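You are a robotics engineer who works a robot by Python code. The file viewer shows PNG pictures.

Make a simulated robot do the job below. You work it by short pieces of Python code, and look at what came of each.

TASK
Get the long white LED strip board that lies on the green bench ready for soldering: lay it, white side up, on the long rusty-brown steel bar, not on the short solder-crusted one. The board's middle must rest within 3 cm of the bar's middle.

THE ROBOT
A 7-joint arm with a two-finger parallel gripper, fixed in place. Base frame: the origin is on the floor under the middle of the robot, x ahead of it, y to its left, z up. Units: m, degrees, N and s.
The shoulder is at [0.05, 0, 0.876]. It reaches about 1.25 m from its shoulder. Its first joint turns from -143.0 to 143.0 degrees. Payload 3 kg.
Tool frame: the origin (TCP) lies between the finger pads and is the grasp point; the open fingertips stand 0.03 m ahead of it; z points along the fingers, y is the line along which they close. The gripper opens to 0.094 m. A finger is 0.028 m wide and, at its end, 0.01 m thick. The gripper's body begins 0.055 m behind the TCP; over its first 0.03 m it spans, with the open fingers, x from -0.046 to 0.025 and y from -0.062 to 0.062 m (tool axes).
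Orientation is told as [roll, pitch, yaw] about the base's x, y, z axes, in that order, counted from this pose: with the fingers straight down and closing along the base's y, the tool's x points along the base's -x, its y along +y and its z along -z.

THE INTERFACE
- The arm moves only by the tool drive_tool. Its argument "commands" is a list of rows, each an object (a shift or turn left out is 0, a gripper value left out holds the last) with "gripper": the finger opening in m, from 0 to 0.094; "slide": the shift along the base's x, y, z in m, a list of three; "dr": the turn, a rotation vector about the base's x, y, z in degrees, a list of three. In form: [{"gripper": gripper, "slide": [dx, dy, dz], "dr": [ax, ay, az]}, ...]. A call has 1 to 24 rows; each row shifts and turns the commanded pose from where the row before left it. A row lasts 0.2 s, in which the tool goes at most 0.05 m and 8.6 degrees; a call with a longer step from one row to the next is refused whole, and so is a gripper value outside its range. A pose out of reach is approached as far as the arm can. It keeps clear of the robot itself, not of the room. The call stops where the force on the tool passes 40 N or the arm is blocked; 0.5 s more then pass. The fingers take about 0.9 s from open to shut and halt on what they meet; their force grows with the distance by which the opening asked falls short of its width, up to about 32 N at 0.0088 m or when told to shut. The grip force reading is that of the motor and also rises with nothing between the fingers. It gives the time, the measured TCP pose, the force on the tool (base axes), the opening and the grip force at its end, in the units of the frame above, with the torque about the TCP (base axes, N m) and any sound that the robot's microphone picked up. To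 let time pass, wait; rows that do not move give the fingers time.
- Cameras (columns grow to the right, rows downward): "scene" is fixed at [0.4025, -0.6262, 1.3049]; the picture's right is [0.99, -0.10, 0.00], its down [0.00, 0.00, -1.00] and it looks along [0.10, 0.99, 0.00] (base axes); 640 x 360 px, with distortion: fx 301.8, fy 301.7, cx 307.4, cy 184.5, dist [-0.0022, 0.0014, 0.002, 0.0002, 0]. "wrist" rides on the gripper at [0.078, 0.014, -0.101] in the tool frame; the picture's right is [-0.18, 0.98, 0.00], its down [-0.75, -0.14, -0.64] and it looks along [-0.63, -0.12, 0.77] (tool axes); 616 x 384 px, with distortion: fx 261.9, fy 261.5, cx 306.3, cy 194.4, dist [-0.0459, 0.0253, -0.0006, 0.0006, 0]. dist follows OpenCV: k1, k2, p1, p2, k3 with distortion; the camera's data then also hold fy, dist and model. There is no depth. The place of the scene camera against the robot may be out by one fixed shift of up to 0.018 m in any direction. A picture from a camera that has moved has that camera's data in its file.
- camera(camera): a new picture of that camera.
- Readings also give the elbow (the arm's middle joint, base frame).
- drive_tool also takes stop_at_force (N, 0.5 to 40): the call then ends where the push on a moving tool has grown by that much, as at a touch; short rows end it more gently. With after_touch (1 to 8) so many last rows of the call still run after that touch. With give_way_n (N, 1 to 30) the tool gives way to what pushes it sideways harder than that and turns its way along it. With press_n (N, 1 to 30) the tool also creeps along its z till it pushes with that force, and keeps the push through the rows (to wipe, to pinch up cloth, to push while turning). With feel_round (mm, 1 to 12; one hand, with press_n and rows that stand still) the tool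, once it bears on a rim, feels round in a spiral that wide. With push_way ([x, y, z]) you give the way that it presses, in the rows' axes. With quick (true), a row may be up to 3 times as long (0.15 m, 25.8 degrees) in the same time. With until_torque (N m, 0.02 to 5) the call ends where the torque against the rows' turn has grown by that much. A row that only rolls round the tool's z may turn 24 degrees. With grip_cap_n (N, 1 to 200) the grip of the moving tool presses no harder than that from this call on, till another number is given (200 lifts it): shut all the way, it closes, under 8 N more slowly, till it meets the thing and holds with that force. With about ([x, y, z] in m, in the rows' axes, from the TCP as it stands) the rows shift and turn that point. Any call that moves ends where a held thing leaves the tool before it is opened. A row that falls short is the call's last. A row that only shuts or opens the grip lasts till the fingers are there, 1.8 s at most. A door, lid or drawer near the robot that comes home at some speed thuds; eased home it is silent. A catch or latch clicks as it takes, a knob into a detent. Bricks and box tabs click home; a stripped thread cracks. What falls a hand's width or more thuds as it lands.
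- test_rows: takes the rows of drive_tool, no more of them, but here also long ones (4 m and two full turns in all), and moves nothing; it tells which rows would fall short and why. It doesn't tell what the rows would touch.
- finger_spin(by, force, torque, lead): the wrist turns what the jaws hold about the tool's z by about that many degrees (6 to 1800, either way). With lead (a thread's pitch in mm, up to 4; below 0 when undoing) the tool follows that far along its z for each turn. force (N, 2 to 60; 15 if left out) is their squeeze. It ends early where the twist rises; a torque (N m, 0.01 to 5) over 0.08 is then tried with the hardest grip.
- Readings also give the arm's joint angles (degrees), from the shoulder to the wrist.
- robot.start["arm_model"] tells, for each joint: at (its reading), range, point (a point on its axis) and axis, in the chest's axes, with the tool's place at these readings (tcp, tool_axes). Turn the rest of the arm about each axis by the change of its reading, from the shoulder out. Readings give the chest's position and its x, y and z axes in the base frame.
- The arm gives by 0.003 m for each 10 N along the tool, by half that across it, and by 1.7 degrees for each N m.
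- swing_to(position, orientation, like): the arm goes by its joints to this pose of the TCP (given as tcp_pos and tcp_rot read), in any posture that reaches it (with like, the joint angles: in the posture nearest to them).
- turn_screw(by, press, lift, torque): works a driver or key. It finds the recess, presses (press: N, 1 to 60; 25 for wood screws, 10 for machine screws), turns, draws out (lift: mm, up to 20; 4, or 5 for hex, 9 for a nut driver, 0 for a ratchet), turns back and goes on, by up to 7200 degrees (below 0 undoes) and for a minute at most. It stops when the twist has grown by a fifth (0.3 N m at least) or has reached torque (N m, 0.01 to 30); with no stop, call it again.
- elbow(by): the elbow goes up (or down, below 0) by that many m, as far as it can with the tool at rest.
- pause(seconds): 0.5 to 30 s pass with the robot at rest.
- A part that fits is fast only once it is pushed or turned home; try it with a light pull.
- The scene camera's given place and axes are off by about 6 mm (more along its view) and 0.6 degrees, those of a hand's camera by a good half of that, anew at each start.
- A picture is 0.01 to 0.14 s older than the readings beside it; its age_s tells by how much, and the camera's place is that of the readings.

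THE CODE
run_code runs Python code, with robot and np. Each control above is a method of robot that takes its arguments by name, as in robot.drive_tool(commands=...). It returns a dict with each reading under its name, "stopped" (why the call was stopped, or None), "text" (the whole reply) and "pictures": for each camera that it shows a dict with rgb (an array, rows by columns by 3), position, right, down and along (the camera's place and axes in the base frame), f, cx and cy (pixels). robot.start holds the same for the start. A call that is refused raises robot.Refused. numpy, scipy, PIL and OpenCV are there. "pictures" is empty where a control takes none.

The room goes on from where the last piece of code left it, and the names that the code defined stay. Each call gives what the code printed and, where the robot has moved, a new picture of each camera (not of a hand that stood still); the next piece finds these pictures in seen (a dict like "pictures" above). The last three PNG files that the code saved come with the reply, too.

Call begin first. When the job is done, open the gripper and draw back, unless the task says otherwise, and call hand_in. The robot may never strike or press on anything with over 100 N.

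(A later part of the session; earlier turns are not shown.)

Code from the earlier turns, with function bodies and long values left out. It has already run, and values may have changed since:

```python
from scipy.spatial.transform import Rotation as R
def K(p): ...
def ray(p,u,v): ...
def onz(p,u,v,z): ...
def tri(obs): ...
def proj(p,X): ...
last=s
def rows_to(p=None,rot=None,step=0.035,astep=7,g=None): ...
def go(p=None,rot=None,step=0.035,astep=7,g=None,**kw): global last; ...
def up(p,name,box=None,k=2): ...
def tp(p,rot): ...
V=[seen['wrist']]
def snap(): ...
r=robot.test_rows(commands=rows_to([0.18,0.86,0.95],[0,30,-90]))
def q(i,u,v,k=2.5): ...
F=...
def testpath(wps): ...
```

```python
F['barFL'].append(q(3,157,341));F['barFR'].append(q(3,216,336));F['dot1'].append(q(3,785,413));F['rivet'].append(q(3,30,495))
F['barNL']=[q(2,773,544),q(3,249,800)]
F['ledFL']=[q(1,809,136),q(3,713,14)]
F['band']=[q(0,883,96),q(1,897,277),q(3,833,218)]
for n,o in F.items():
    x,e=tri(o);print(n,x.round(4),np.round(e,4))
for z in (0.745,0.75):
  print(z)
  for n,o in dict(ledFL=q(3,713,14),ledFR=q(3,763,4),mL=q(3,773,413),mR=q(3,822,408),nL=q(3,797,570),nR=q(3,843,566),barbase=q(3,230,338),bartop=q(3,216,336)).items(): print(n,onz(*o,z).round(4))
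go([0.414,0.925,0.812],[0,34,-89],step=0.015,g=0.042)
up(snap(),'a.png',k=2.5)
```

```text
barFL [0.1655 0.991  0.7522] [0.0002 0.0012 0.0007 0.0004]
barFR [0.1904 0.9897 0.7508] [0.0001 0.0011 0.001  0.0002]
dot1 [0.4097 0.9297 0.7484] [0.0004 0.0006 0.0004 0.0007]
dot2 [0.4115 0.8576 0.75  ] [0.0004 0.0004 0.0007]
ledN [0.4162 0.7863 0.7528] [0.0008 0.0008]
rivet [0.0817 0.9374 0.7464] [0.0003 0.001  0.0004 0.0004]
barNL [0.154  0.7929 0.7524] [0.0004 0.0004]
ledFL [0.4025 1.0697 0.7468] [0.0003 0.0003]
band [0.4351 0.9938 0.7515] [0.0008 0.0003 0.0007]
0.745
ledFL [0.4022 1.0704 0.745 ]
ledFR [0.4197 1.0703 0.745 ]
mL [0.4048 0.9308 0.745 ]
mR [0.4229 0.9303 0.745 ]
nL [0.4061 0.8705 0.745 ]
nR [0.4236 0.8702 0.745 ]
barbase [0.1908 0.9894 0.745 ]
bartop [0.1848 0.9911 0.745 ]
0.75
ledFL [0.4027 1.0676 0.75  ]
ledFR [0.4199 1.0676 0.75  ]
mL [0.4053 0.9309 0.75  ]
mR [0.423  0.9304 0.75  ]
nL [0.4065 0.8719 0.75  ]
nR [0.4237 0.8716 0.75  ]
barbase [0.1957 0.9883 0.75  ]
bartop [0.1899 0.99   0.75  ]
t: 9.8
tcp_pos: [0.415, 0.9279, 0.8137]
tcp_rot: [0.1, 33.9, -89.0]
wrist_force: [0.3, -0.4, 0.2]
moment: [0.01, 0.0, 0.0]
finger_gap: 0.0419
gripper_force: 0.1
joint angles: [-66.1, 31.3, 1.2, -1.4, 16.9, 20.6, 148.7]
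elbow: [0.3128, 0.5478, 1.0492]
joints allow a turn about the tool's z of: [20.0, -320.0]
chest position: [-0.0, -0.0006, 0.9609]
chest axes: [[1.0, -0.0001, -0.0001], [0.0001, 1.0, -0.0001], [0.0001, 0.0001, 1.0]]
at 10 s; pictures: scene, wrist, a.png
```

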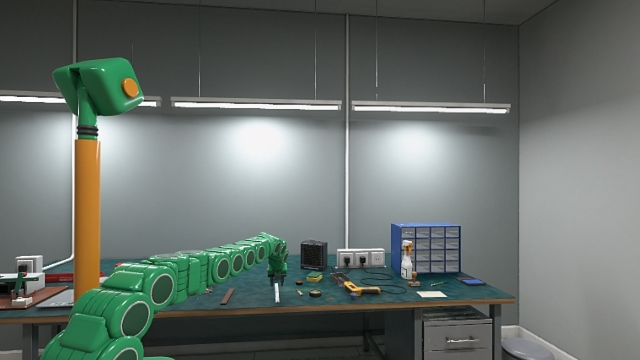

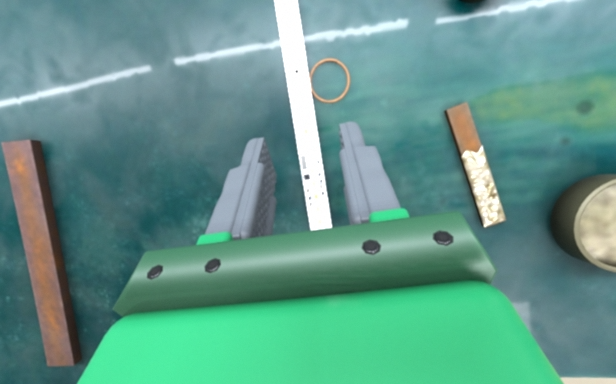

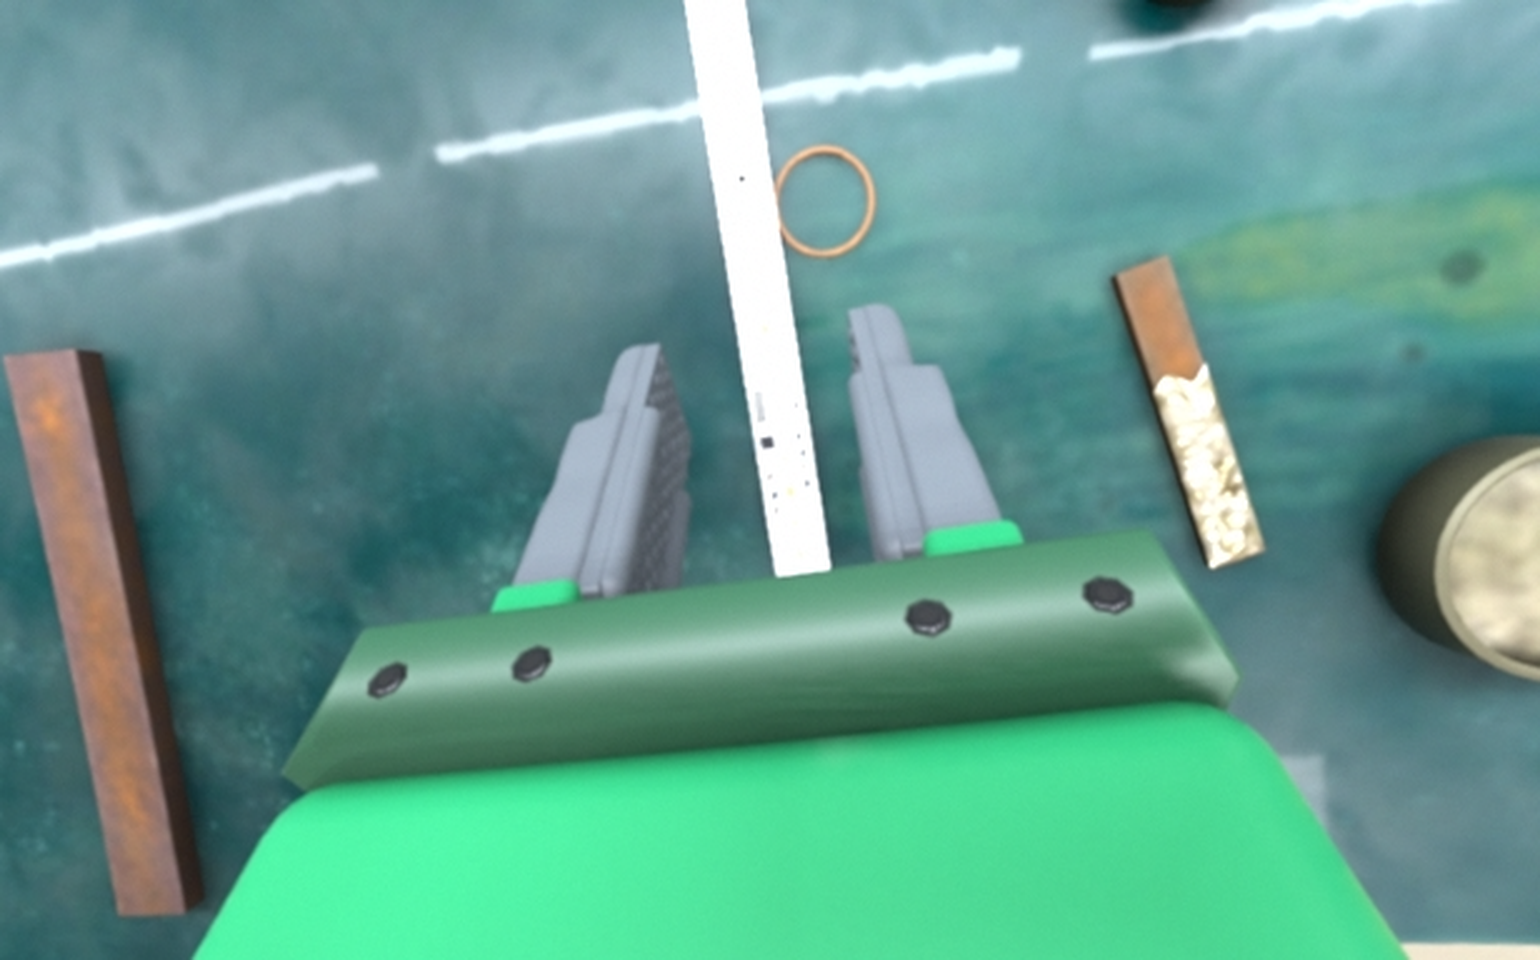

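```python
go([0.414,0.921,0.792],[0,34,-89],step=0.008)
last=robot.drive_tool(commands=[{'slide':[0,0,-0.0015]}]*16,stop_at_force=2.5);print(last['text'])
up(snap(),'a.png',k=2.5)
```

```text
t: 11.3
tcp_pos: [0.4139, 0.9222, 0.7925]
tcp_rot: [0.1, 33.9, -89.0]
wrist_force: [-0.6, -0.2, -0.5]
moment: [0.01, -0.04, -0.02]
finger_gap: 0.0419
gripper_force: 0.0
joint angles: [-65.5, 30.7, 0.8, 0.6, 17.7, 18.7, 146.9]
elbow: [0.3093, 0.5429, 1.0499]
joints allow a turn about the tool's z of: [20.0, -320.0]
chest position: [-0.0, -0.0006, 0.9609]
chest axes: [[1.0, -0.0001, -0.0001], [0.0001, 1.0, -0.0001], [0.0001, 0.0001, 1.0]]
t: 13.5
tcp_pos: [0.4148, 0.9211, 0.7833]
tcp_rot: [0.1, 33.9, -89.0]
wrist_force: [0.4, 0.5, 1.5]
moment: [0.02, 0.02, 0.0]
finger_gap: 0.0419
gripper_force: 0.1
joint angles: [-65.4, 31.0, 0.7, 0.4, 17.9, 18.6, 146.8]
elbow: [0.3098, 0.5462, 1.0403]
joints allow a turn about the tool's z of: [20.0, -320.0]
chest position: [-0.0, -0.0006, 0.9609]
chest axes: [[1.0, -0.0001, -0.0001], [0.0001, 1.0, -0.0001], [0.0001, 0.0001, 1.0]]
stopped in row 8: the force on the tool changed by as much as was asked; the commanded pose now lies on the row's line, as far along as the tool got
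at 13 s; pictures: scene, wrist, a.png
```

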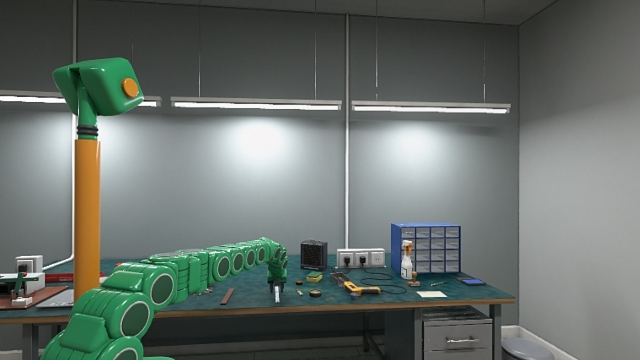

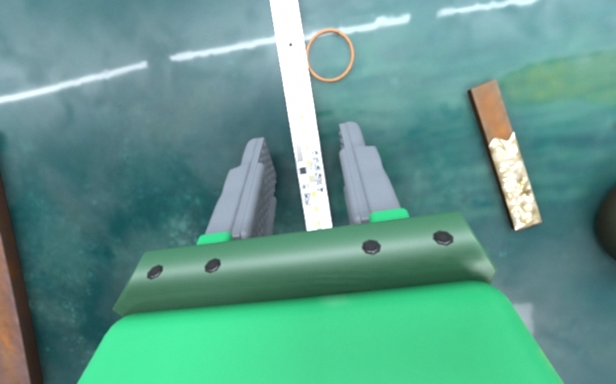

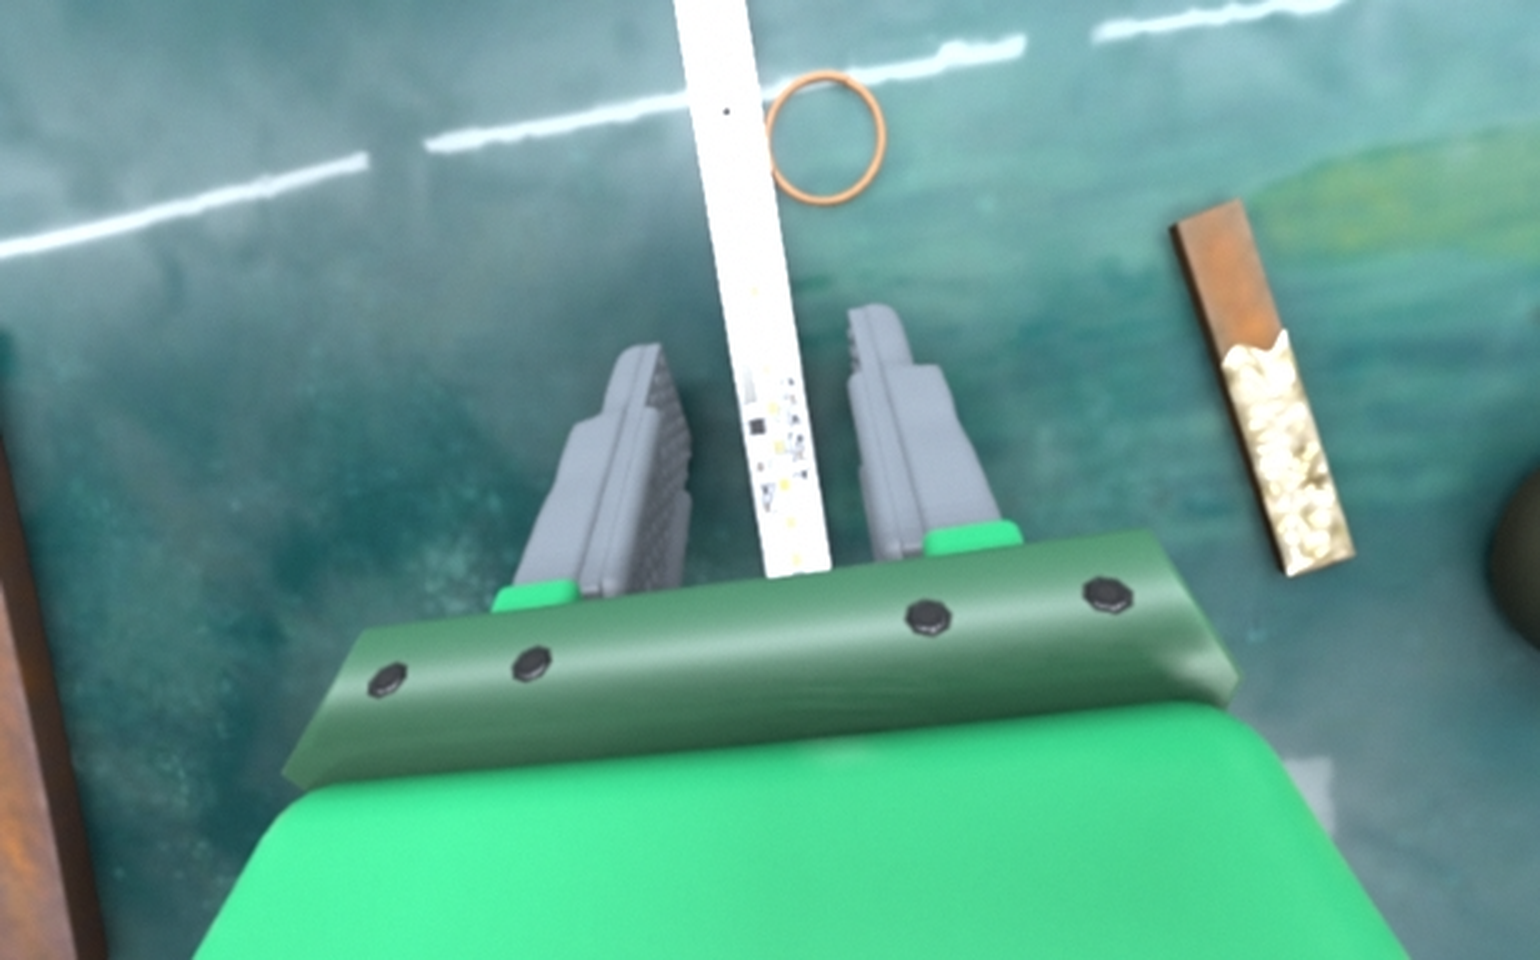

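```python
r=robot.pause(seconds=1);print(r['wrist_force'],r['tcp_pos'])
last=robot.drive_tool(commands=[{'gripper':0.028},{'gripper':0.028}]);print(last['wrist_force'],last['finger_gap'],last['tcp_pos'])
last=robot.drive_tool(commands=[{'gripper':0.0}]+[{}]*4,grip_cap_n=15);print(last['text'])
up(snap(),'a.png',k=2.5)
```

```text
[0.3, 0.2, 1.3] [0.4148, 0.921, 0.7833]
[-0.6, -0.5, 1.1] 0.0278 [0.4147, 0.9211, 0.7833]
t: 17.0
tcp_pos: [0.4147, 0.92, 0.7832]
tcp_rot: [0.0, 33.9, -89.2]
wrist_force: [1.1, 0.3, 4.1]
mean force: [-0.05, 0.21, 2.3]
moment: [0.07, -0.04, 0.0]
finger_gap: 0.0151
gripper_force: 16.4
joint angles: [-65.2, 30.8, 0.7, 0.7, 18.2, 18.3, 146.5]
elbow: [0.3103, 0.544, 1.0433]
joints allow a turn about the tool's z of: [20.0, -320.0]
chest position: [-0.0, -0.0006, 0.9609]
chest axes: [[1.0, -0.0001, 0.0], [0.0001, 1.0, -0.0001], [0.0, 0.0001, 1.0]]
at 17 s; pictures: scene, wrist, a.png
```

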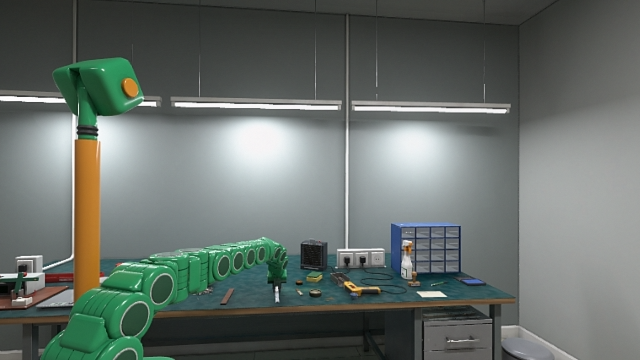

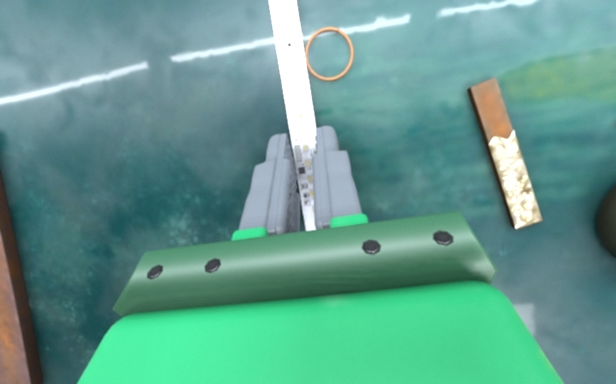

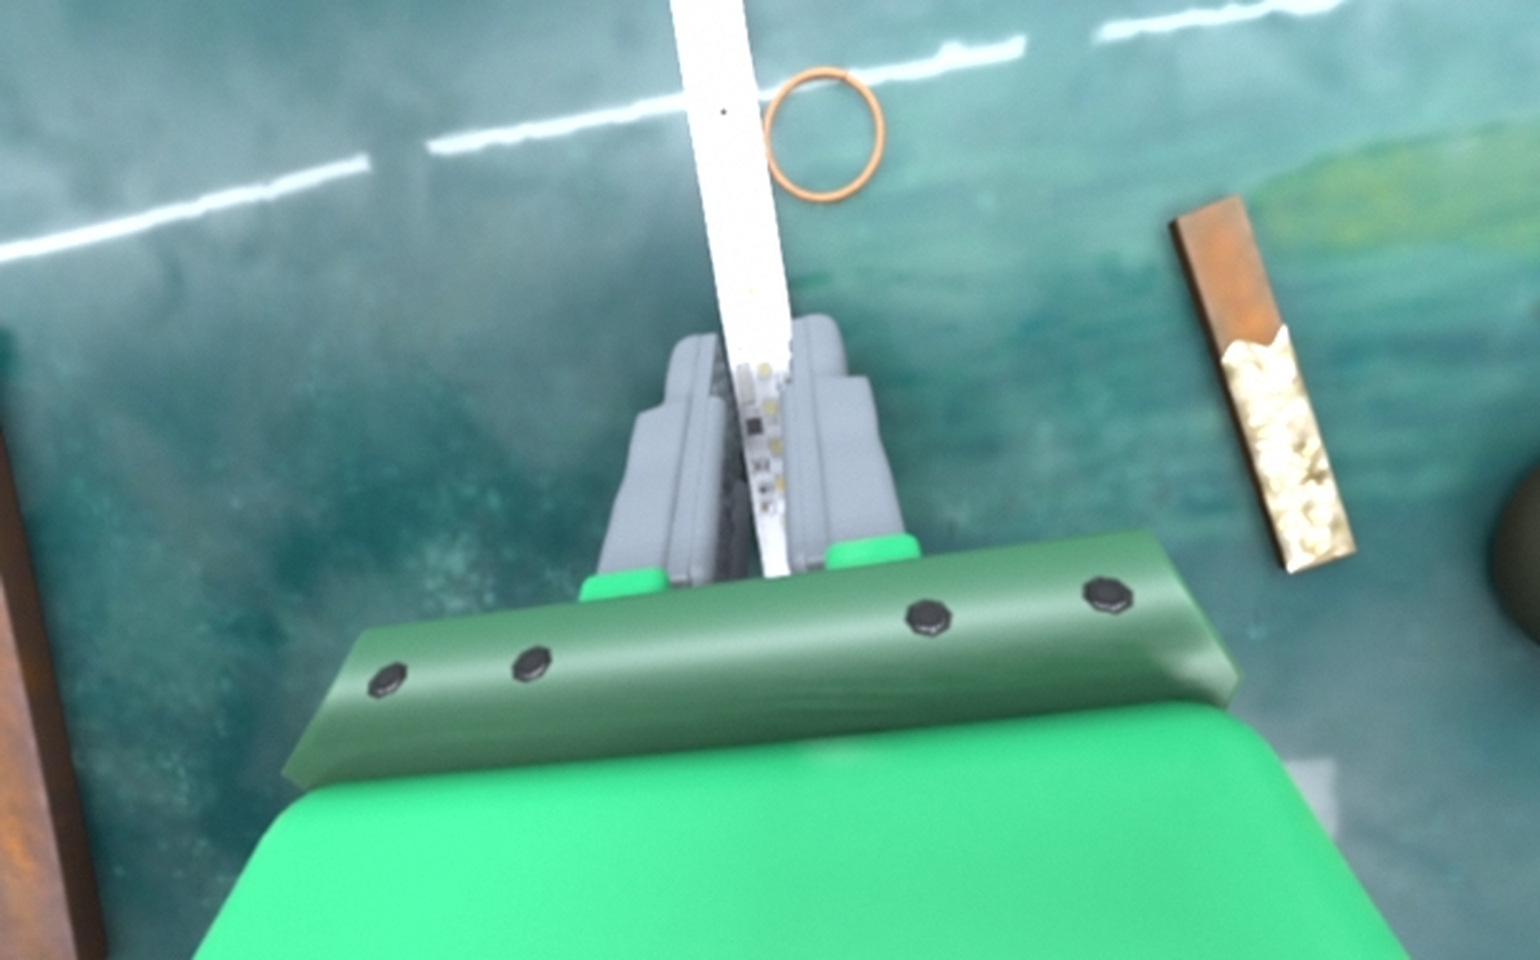

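```python
G=V[-1];Gp=np.array(last['tcp_pos']);Gr=last['tcp_rot']
last=robot.drive_tool(commands=[{'slide':[0,0,0.002]}]*6+[{}]*3);print(last['text'])
up(snap(),'a.png',k=2.5)
up(robot.camera(camera='scene')['pictures']['scene'],'b.png',box=(210,255,340,320),k=10)
```

```text
t: 18.9
tcp_pos: [0.4158, 0.9211, 0.7943]
tcp_rot: [-0.1, 34.0, -89.2]
wrist_force: [-0.3, 0.0, -0.2]
mean force: [-0.13, 0.06, -0.17]
moment: [-0.02, 0.02, -0.01]
finger_gap: 0.0151
gripper_force: 15.1
joint angles: [-65.4, 30.6, 0.8, 0.7, 17.9, 18.7, 146.9]
elbow: [0.3114, 0.544, 1.0514]
joints allow a turn about the tool's z of: [20.0, -320.0]
chest position: [-0.0, -0.0006, 0.9609]
chest axes: [[1.0, -0.0001, -0.0001], [0.0001, 1.0, -0.0001], [0.0001, 0.0001, 1.0]]
at 19 s; pictures: scene, wrist, a.png, b.png
```

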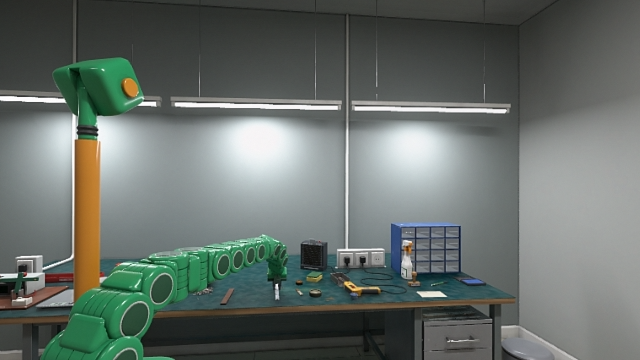

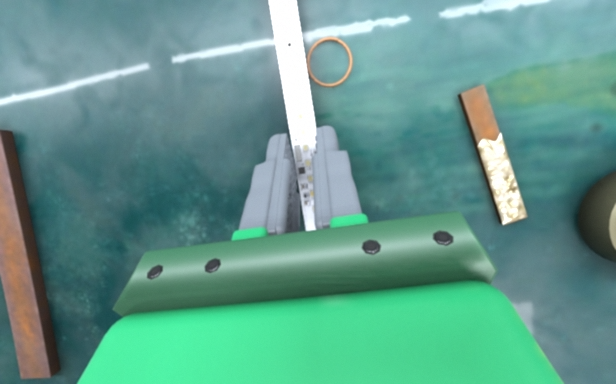

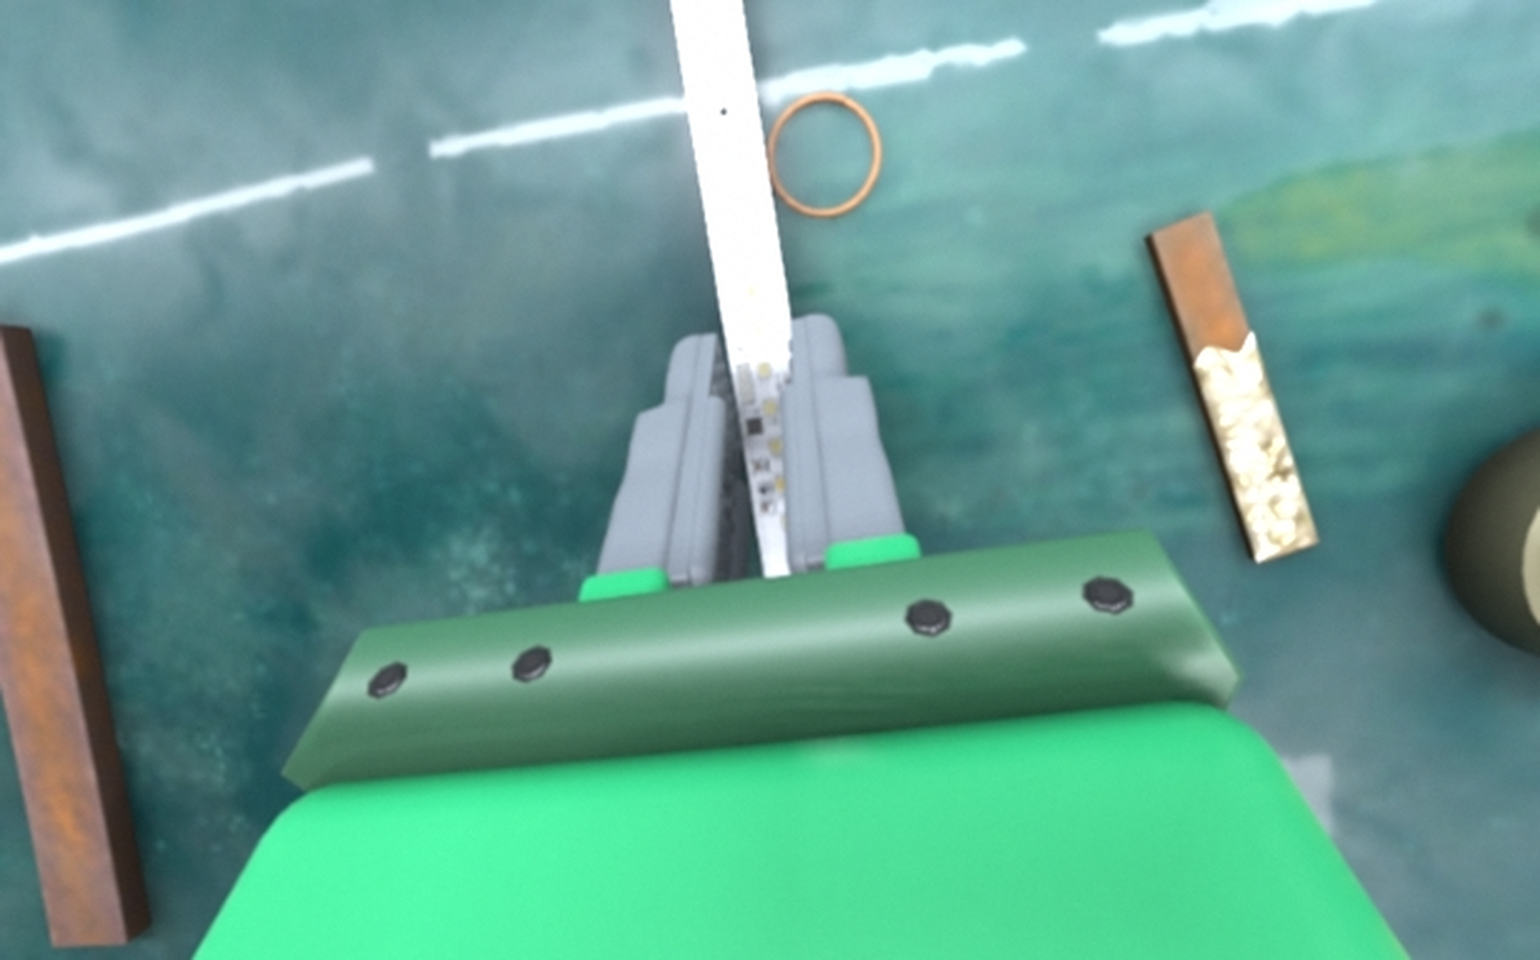

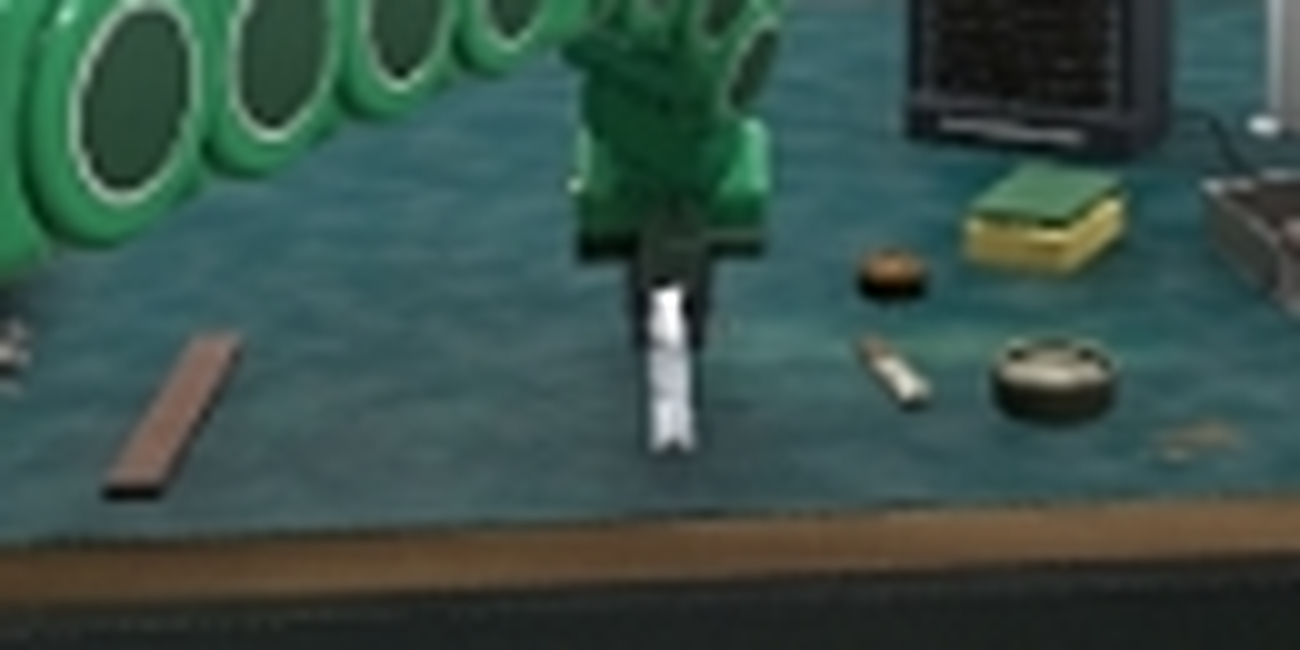

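```python
if testpath([([0.415,0.921,0.825],[0,34,-89.2]),([0.173,0.883,0.825],[0,34,-93.4]),([0.173,0.883,0.785],[0,34,-93.4])]):
    go([0.415,0.921,0.825],None,step=0.005)
    go([0.173,0.883,0.825],[0,34,-93.4],step=0.011)
    last=robot.pause(seconds=0.5)
    up(snap(),'a.png',k=2.5)
    up(robot.camera(camera='scene')['pictures']['scene'],'b.png',box=(170,255,300,320),k=10)
```

```text
every row is in reach
t: 21.5
tcp_pos: [0.4141, 0.9205, 0.8265]
tcp_rot: [-0.1, 34.0, -89.2]
wrist_force: [0.9, -0.3, 0.5]
moment: [-0.02, 0.01, 0.0]
finger_gap: 0.0151
gripper_force: 15.1
joint angles: [-65.6, 29.7, 0.9, 0.9, 17.5, 19.3, 147.5]
elbow: [0.3079, 0.5397, 1.0741]
joints allow a turn about the tool's z of: [20.0, -330.0]
chest position: [-0.0, -0.0006, 0.9609]
chest axes: [[1.0, 0.0, -0.0001], [0.0, 1.0, -0.0001], [0.0001, 0.0001, 1.0]]
t: 26.5
tcp_pos: [0.1728, 0.8845, 0.8223]
tcp_rot: [-0.4, 33.9, -93.8]
wrist_force: [-0.6, 0.0, -0.6]
moment: [-0.01, -0.04, 0.01]
finger_gap: 0.0151
gripper_force: 15.0
joint angles: [-74.0, 21.4, -5.8, 14.9, 15.2, 7.4, 167.1]
elbow: [0.1358, 0.5386, 1.1862]
joints allow a turn about the tool's z of: [0.0, -360.0]
chest position: [-0.0, -0.0006, 0.9609]
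chest axes: [[1.0, 0.0, 0.0], [0.0, 1.0, -0.0001], [0.0, 0.0001, 1.0]]
at 27 s; pictures: scene, wrist, a.png, b.png
```

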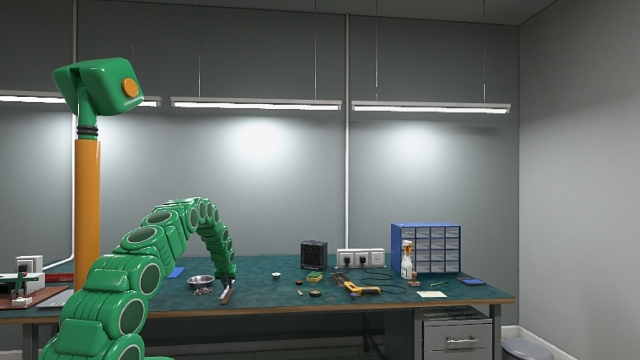

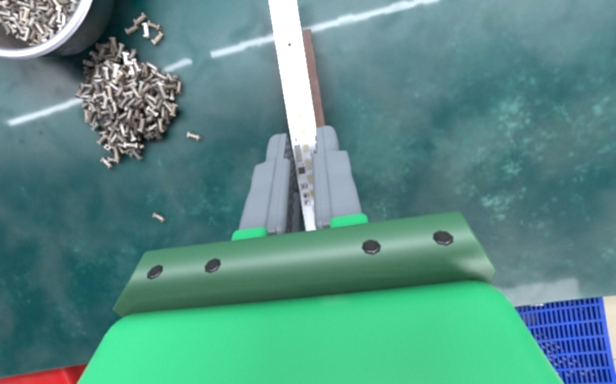

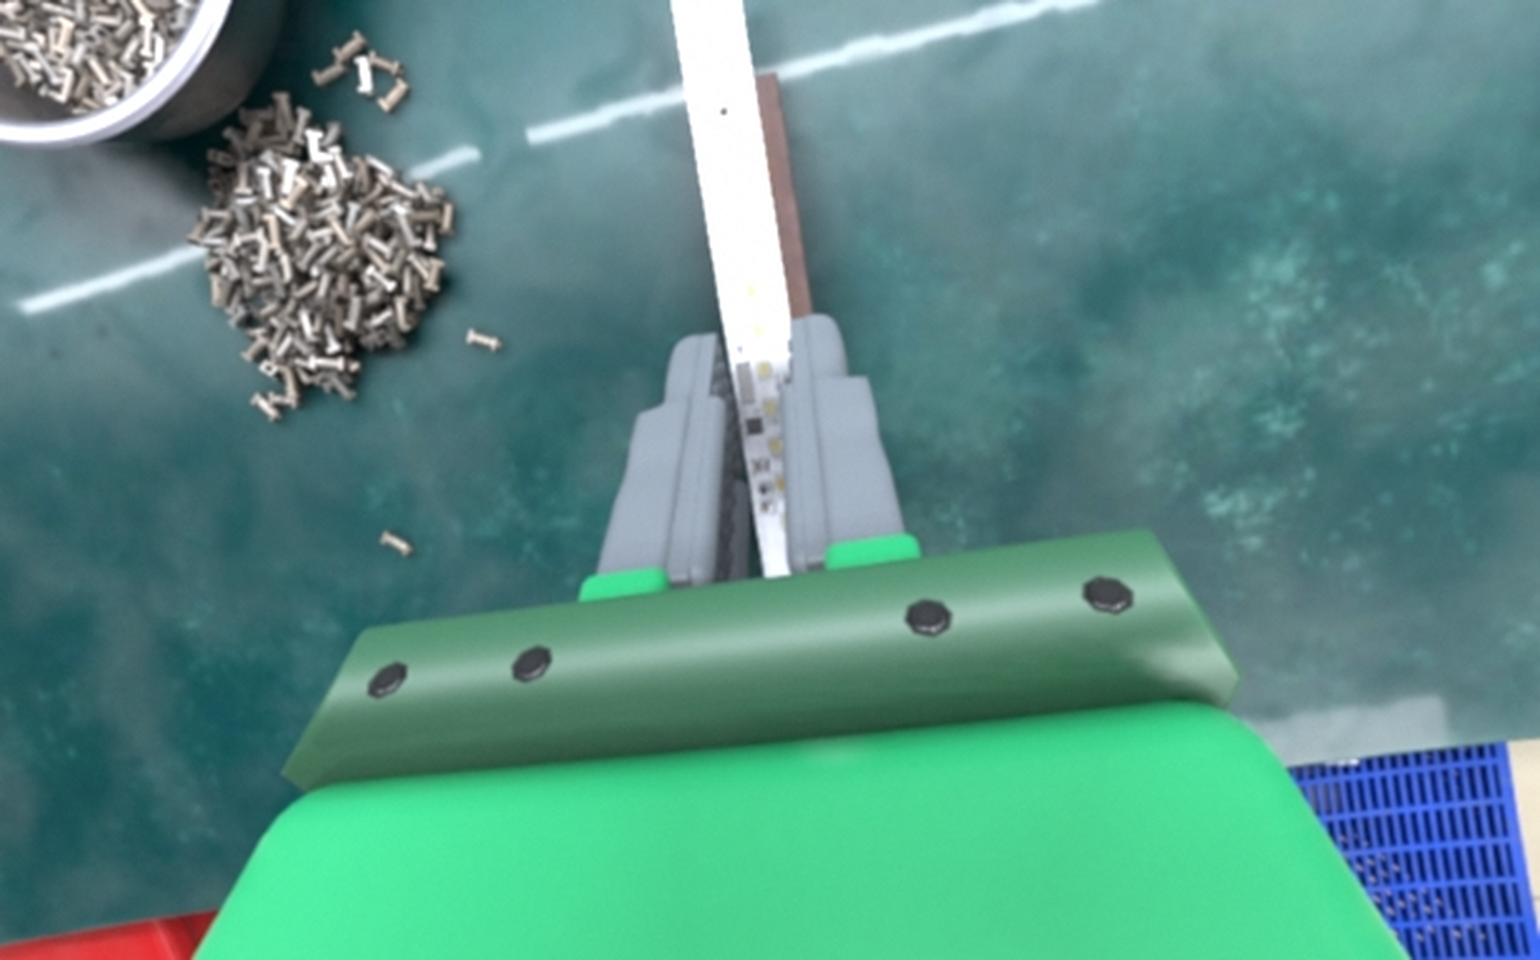

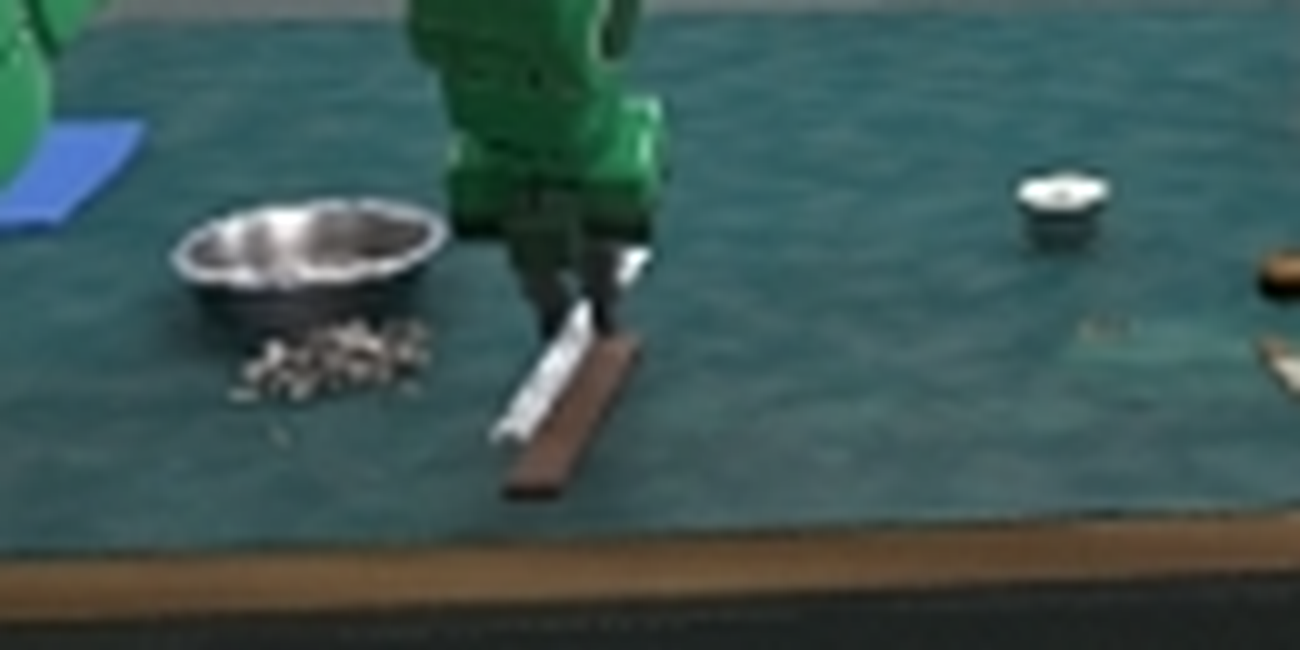

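```python
go([0.173,0.883,0.800],[0,34,-93.4],step=0.004)
last=robot.pause(seconds=0.5);print(last['tcp_pos'],last['tcp_rot'])
p=snap();up(p,'a.png',box=(230,0,390,160),k=6)
def edges(p,rows,x0=240,x1=370):
    im=p['rgb'].astype(float);out=[]
    for v in rows:
        L=im[v,x0:x1]
        w=np.where(L.min(1)>235)[0];b=np.where(L[:,0]-L[:,1]>6)[0]
        out.append((v,(w.min()+x0,w.max()+x0) if len(w) else None,(b.min()+x0,b.max()+x0) if len(b) else None))
    return out
zs=0.752+last['tcp_pos'][2]-Gp[2]
for v,w,b in edges(p,[20,40,60,80,100,118]):
    print(v,w,b, [onz(p,u,v,zs)[:2].round(4) for u in (w[0]-.5,w[1]+.5)] if w else None,[onz(p,u,v,0.756)[:2].round(4) for u in (b[0]-.5,b[1]+.5)] if b else None)
```

```text
t: 28.4
tcp_pos: [0.1726, 0.8834, 0.8012]
tcp_rot: [0.1, 34.3, -93.3]
wrist_force: [0.3, -0.3, 0.4]
moment: [-0.01, 0.01, -0.01]
finger_gap: 0.0151
gripper_force: 15.0
joint angles: [-73.8, 21.9, -6.1, 15.1, 15.1, 6.5, 167.1]
elbow: [0.1366, 0.5408, 1.1695]
joints allow a turn about the tool's z of: [0.0, -360.0]
chest position: [-0.0, -0.0006, 0.9609]
chest axes: [[1.0, 0.0, 0.0], [0.0, 1.0, -0.0001], [0.0, 0.0001, 1.0]]
[0.1725, 0.8832, 0.8011] [0.1, 34.3, -93.3]
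20 (np.int64(272), np.int64(353)) (np.int64(300), np.int64(307)) [array([0.1699, 0.9806]), array([0.216, 0.968])] [array([0.1858, 0.9838]), array([0.1907, 0.9825])]
40 (np.int64(275), np.int64(302)) (np.int64(273), np.int64(310)) [array([0.1691, 0.9691]), array([0.1853, 0.9647])] [array([0.1662, 0.9764]), array([0.19  , 0.9701])]
60 (np.int64(278), np.int64(305)) (np.int64(275), np.int64(313)) [array([0.1684, 0.9574]), array([0.1846, 0.9532])] [array([0.1648, 0.9639]), array([0.1893, 0.9576])]
80 (np.int64(282), np.int64(308)) (np.int64(279), np.int64(316)) [array([0.1682, 0.9455]), array([0.1839, 0.9416])] [array([0.1646, 0.951 ]), array([0.1886, 0.945 ])]
100 (np.int64(285), np.int64(311)) (np.int64(282), np.int64(319)) [array([0.1675, 0.9337]), array([0.1832, 0.9299])] [array([0.1638, 0.9381]), array([0.1878, 0.9323])]
118 (np.int64(288), np.int64(314)) (np.int64(285), np.int64(322)) [array([0.167 , 0.9229]), array([0.1828, 0.9192])] [array([0.1632, 0.9264]), array([0.1874, 0.9207])]
at 29 s; pictures: scene, wrist, a.png
```

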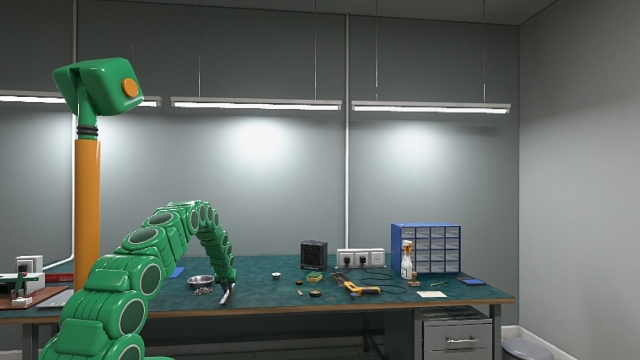

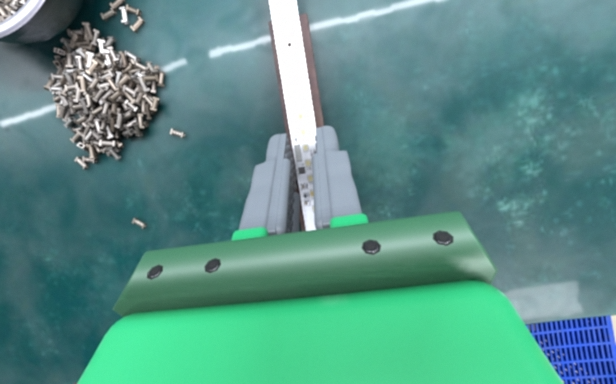

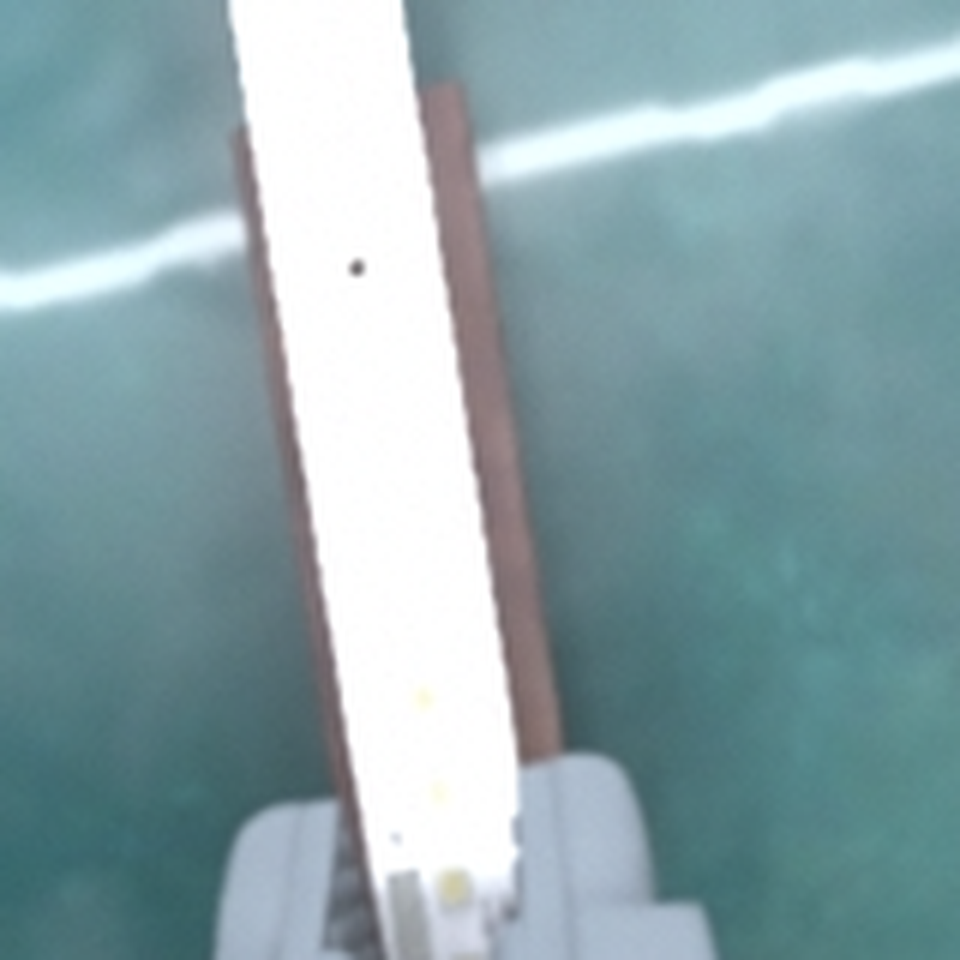

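```python
last=robot.drive_tool(commands=[{'slide':[0,0,-0.001]}]*17,stop_at_force=2.5);print(last['text'])
last=robot.pause(seconds=0.8);print(last['tcp_pos'],last['tcp_rot'],last['wrist_force'],last['finger_gap'])
p=snap();up(p,'a.png',box=(200,0,420,240),k=4)
up(robot.camera(camera='scene')['pictures']['scene'],'b.png',box=(170,255,300,320),k=10)
```

```text
t: 31.8
tcp_pos: [0.1729, 0.8832, 0.7904]
tcp_rot: [0.1, 34.3, -93.3]
wrist_force: [0.1, -0.5, 1.3]
moment: [0.01, 0.01, 0.01]
finger_gap: 0.0151
gripper_force: 15.3
joint angles: [-73.8, 22.2, -6.1, 15.1, 15.4, 6.2, 166.6]
elbow: [0.1346, 0.5435, 1.1662]
joints allow a turn about the tool's z of: [0.0, -360.0]
chest position: [-0.0, -0.0006, 0.9609]
chest axes: [[1.0, 0.0, 0.0], [0.0, 1.0, -0.0001], [0.0, 0.0001, 1.0]]
stopped in row 12: the force on the tool changed by as much as was asked; the commanded pose now lies on the row's line, as far along as the tool got
[0.1729, 0.8832, 0.7904] [0.1, 34.3, -93.3] [0.3, -0.3, 1.1] 0.0151
at 33 s; pictures: scene, wrist, a.png, b.png
```

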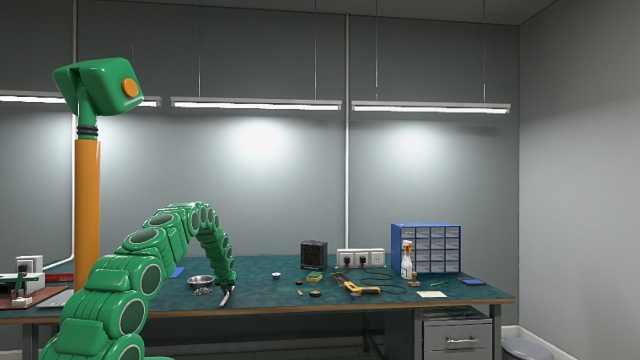

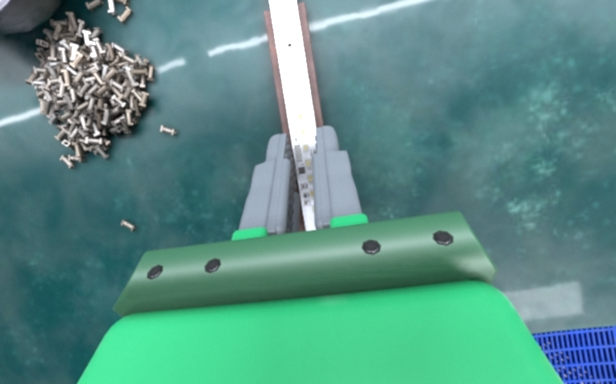

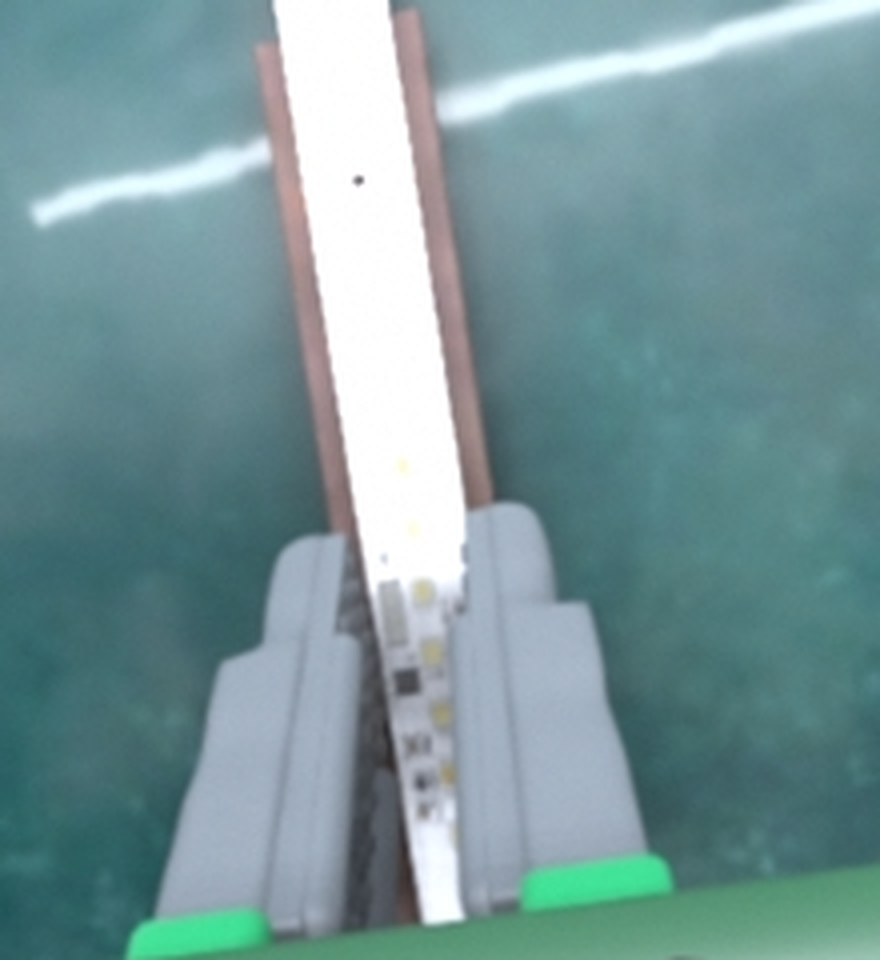

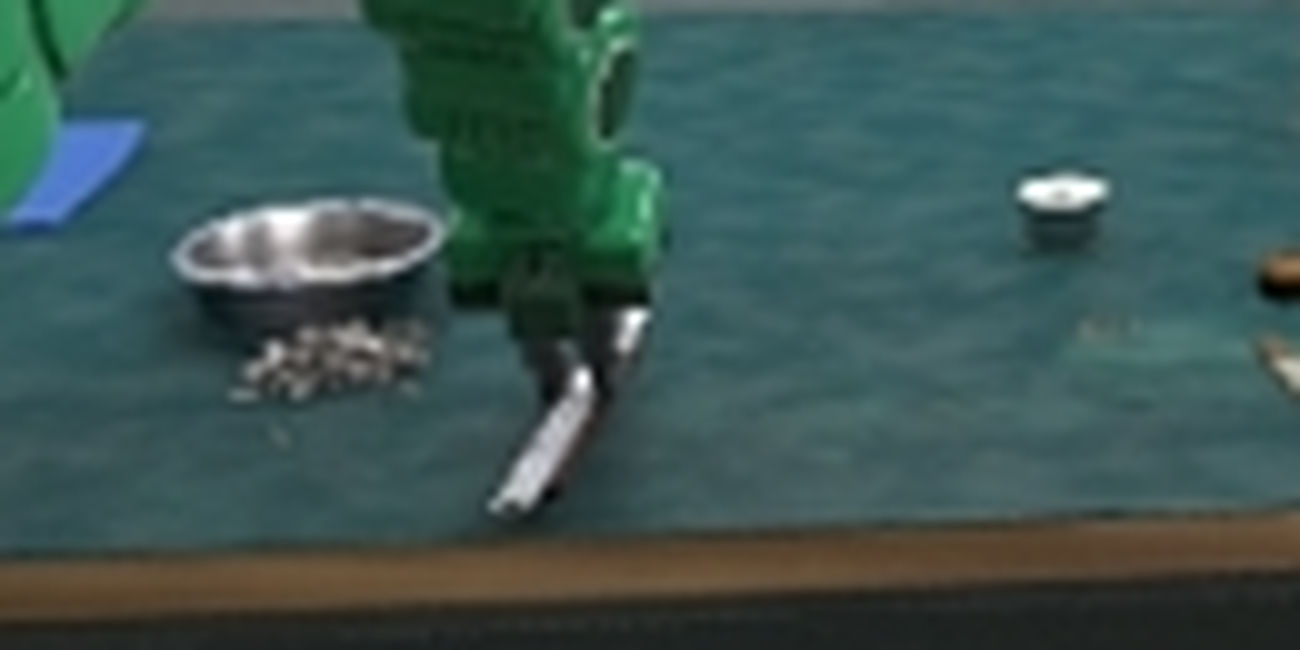

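```python
last=robot.drive_tool(commands=[{'gripper':0.021},{},{},{'gripper':0.03},{},{'gripper':0.045},{},{}]);print(last['text'])
last=robot.drive_tool(commands=[{'slide':[0,0,0.003]}]*4+[{'slide':[0,0,0.01]}]*4);print(last['text'])
up(snap(),'a.png',k=2)
```

```text
t: 35.0
tcp_pos: [0.1724, 0.8836, 0.7905]
tcp_rot: [0.0, 34.3, -93.3]
wrist_force: [0.9, 0.3, -0.3]
mean force: [0.02, -0.09, 0.79]
moment: [-0.02, 0.03, -0.02]
finger_gap: 0.0453
gripper_force: 0.1
joint angles: [-73.8, 22.2, -6.1, 15.1, 15.4, 6.3, 166.7]
elbow: [0.1346, 0.5435, 1.1662]
joints allow a turn about the tool's z of: [0.0, -360.0]
chest position: [-0.0, -0.0006, 0.9609]
chest axes: [[1.0, 0.0, 0.0], [0.0, 1.0, -0.0001], [0.0, 0.0001, 1.0]]
t: 37.0
tcp_pos: [0.1716, 0.8826, 0.844]
tcp_rot: [0.0, 34.3, -93.3]
wrist_force: [-0.1, -1.2, -1.0]
moment: [-0.04, -0.02, 0.01]
finger_gap: 0.0453
gripper_force: 0.1
joint angles: [-73.5, 20.7, -6.3, 15.1, 15.2, 7.7, 167.7]
elbow: [0.1338, 0.5331, 1.2011]
joints allow a turn about the tool's z of: [0.0, -360.0]
chest position: [-0.0, -0.0006, 0.9609]
chest axes: [[1.0, 0.0, 0.0], [0.0, 1.0, -0.0001], [0.0, 0.0001, 1.0]]
at 37 s; pictures: scene, wrist, a.png
```

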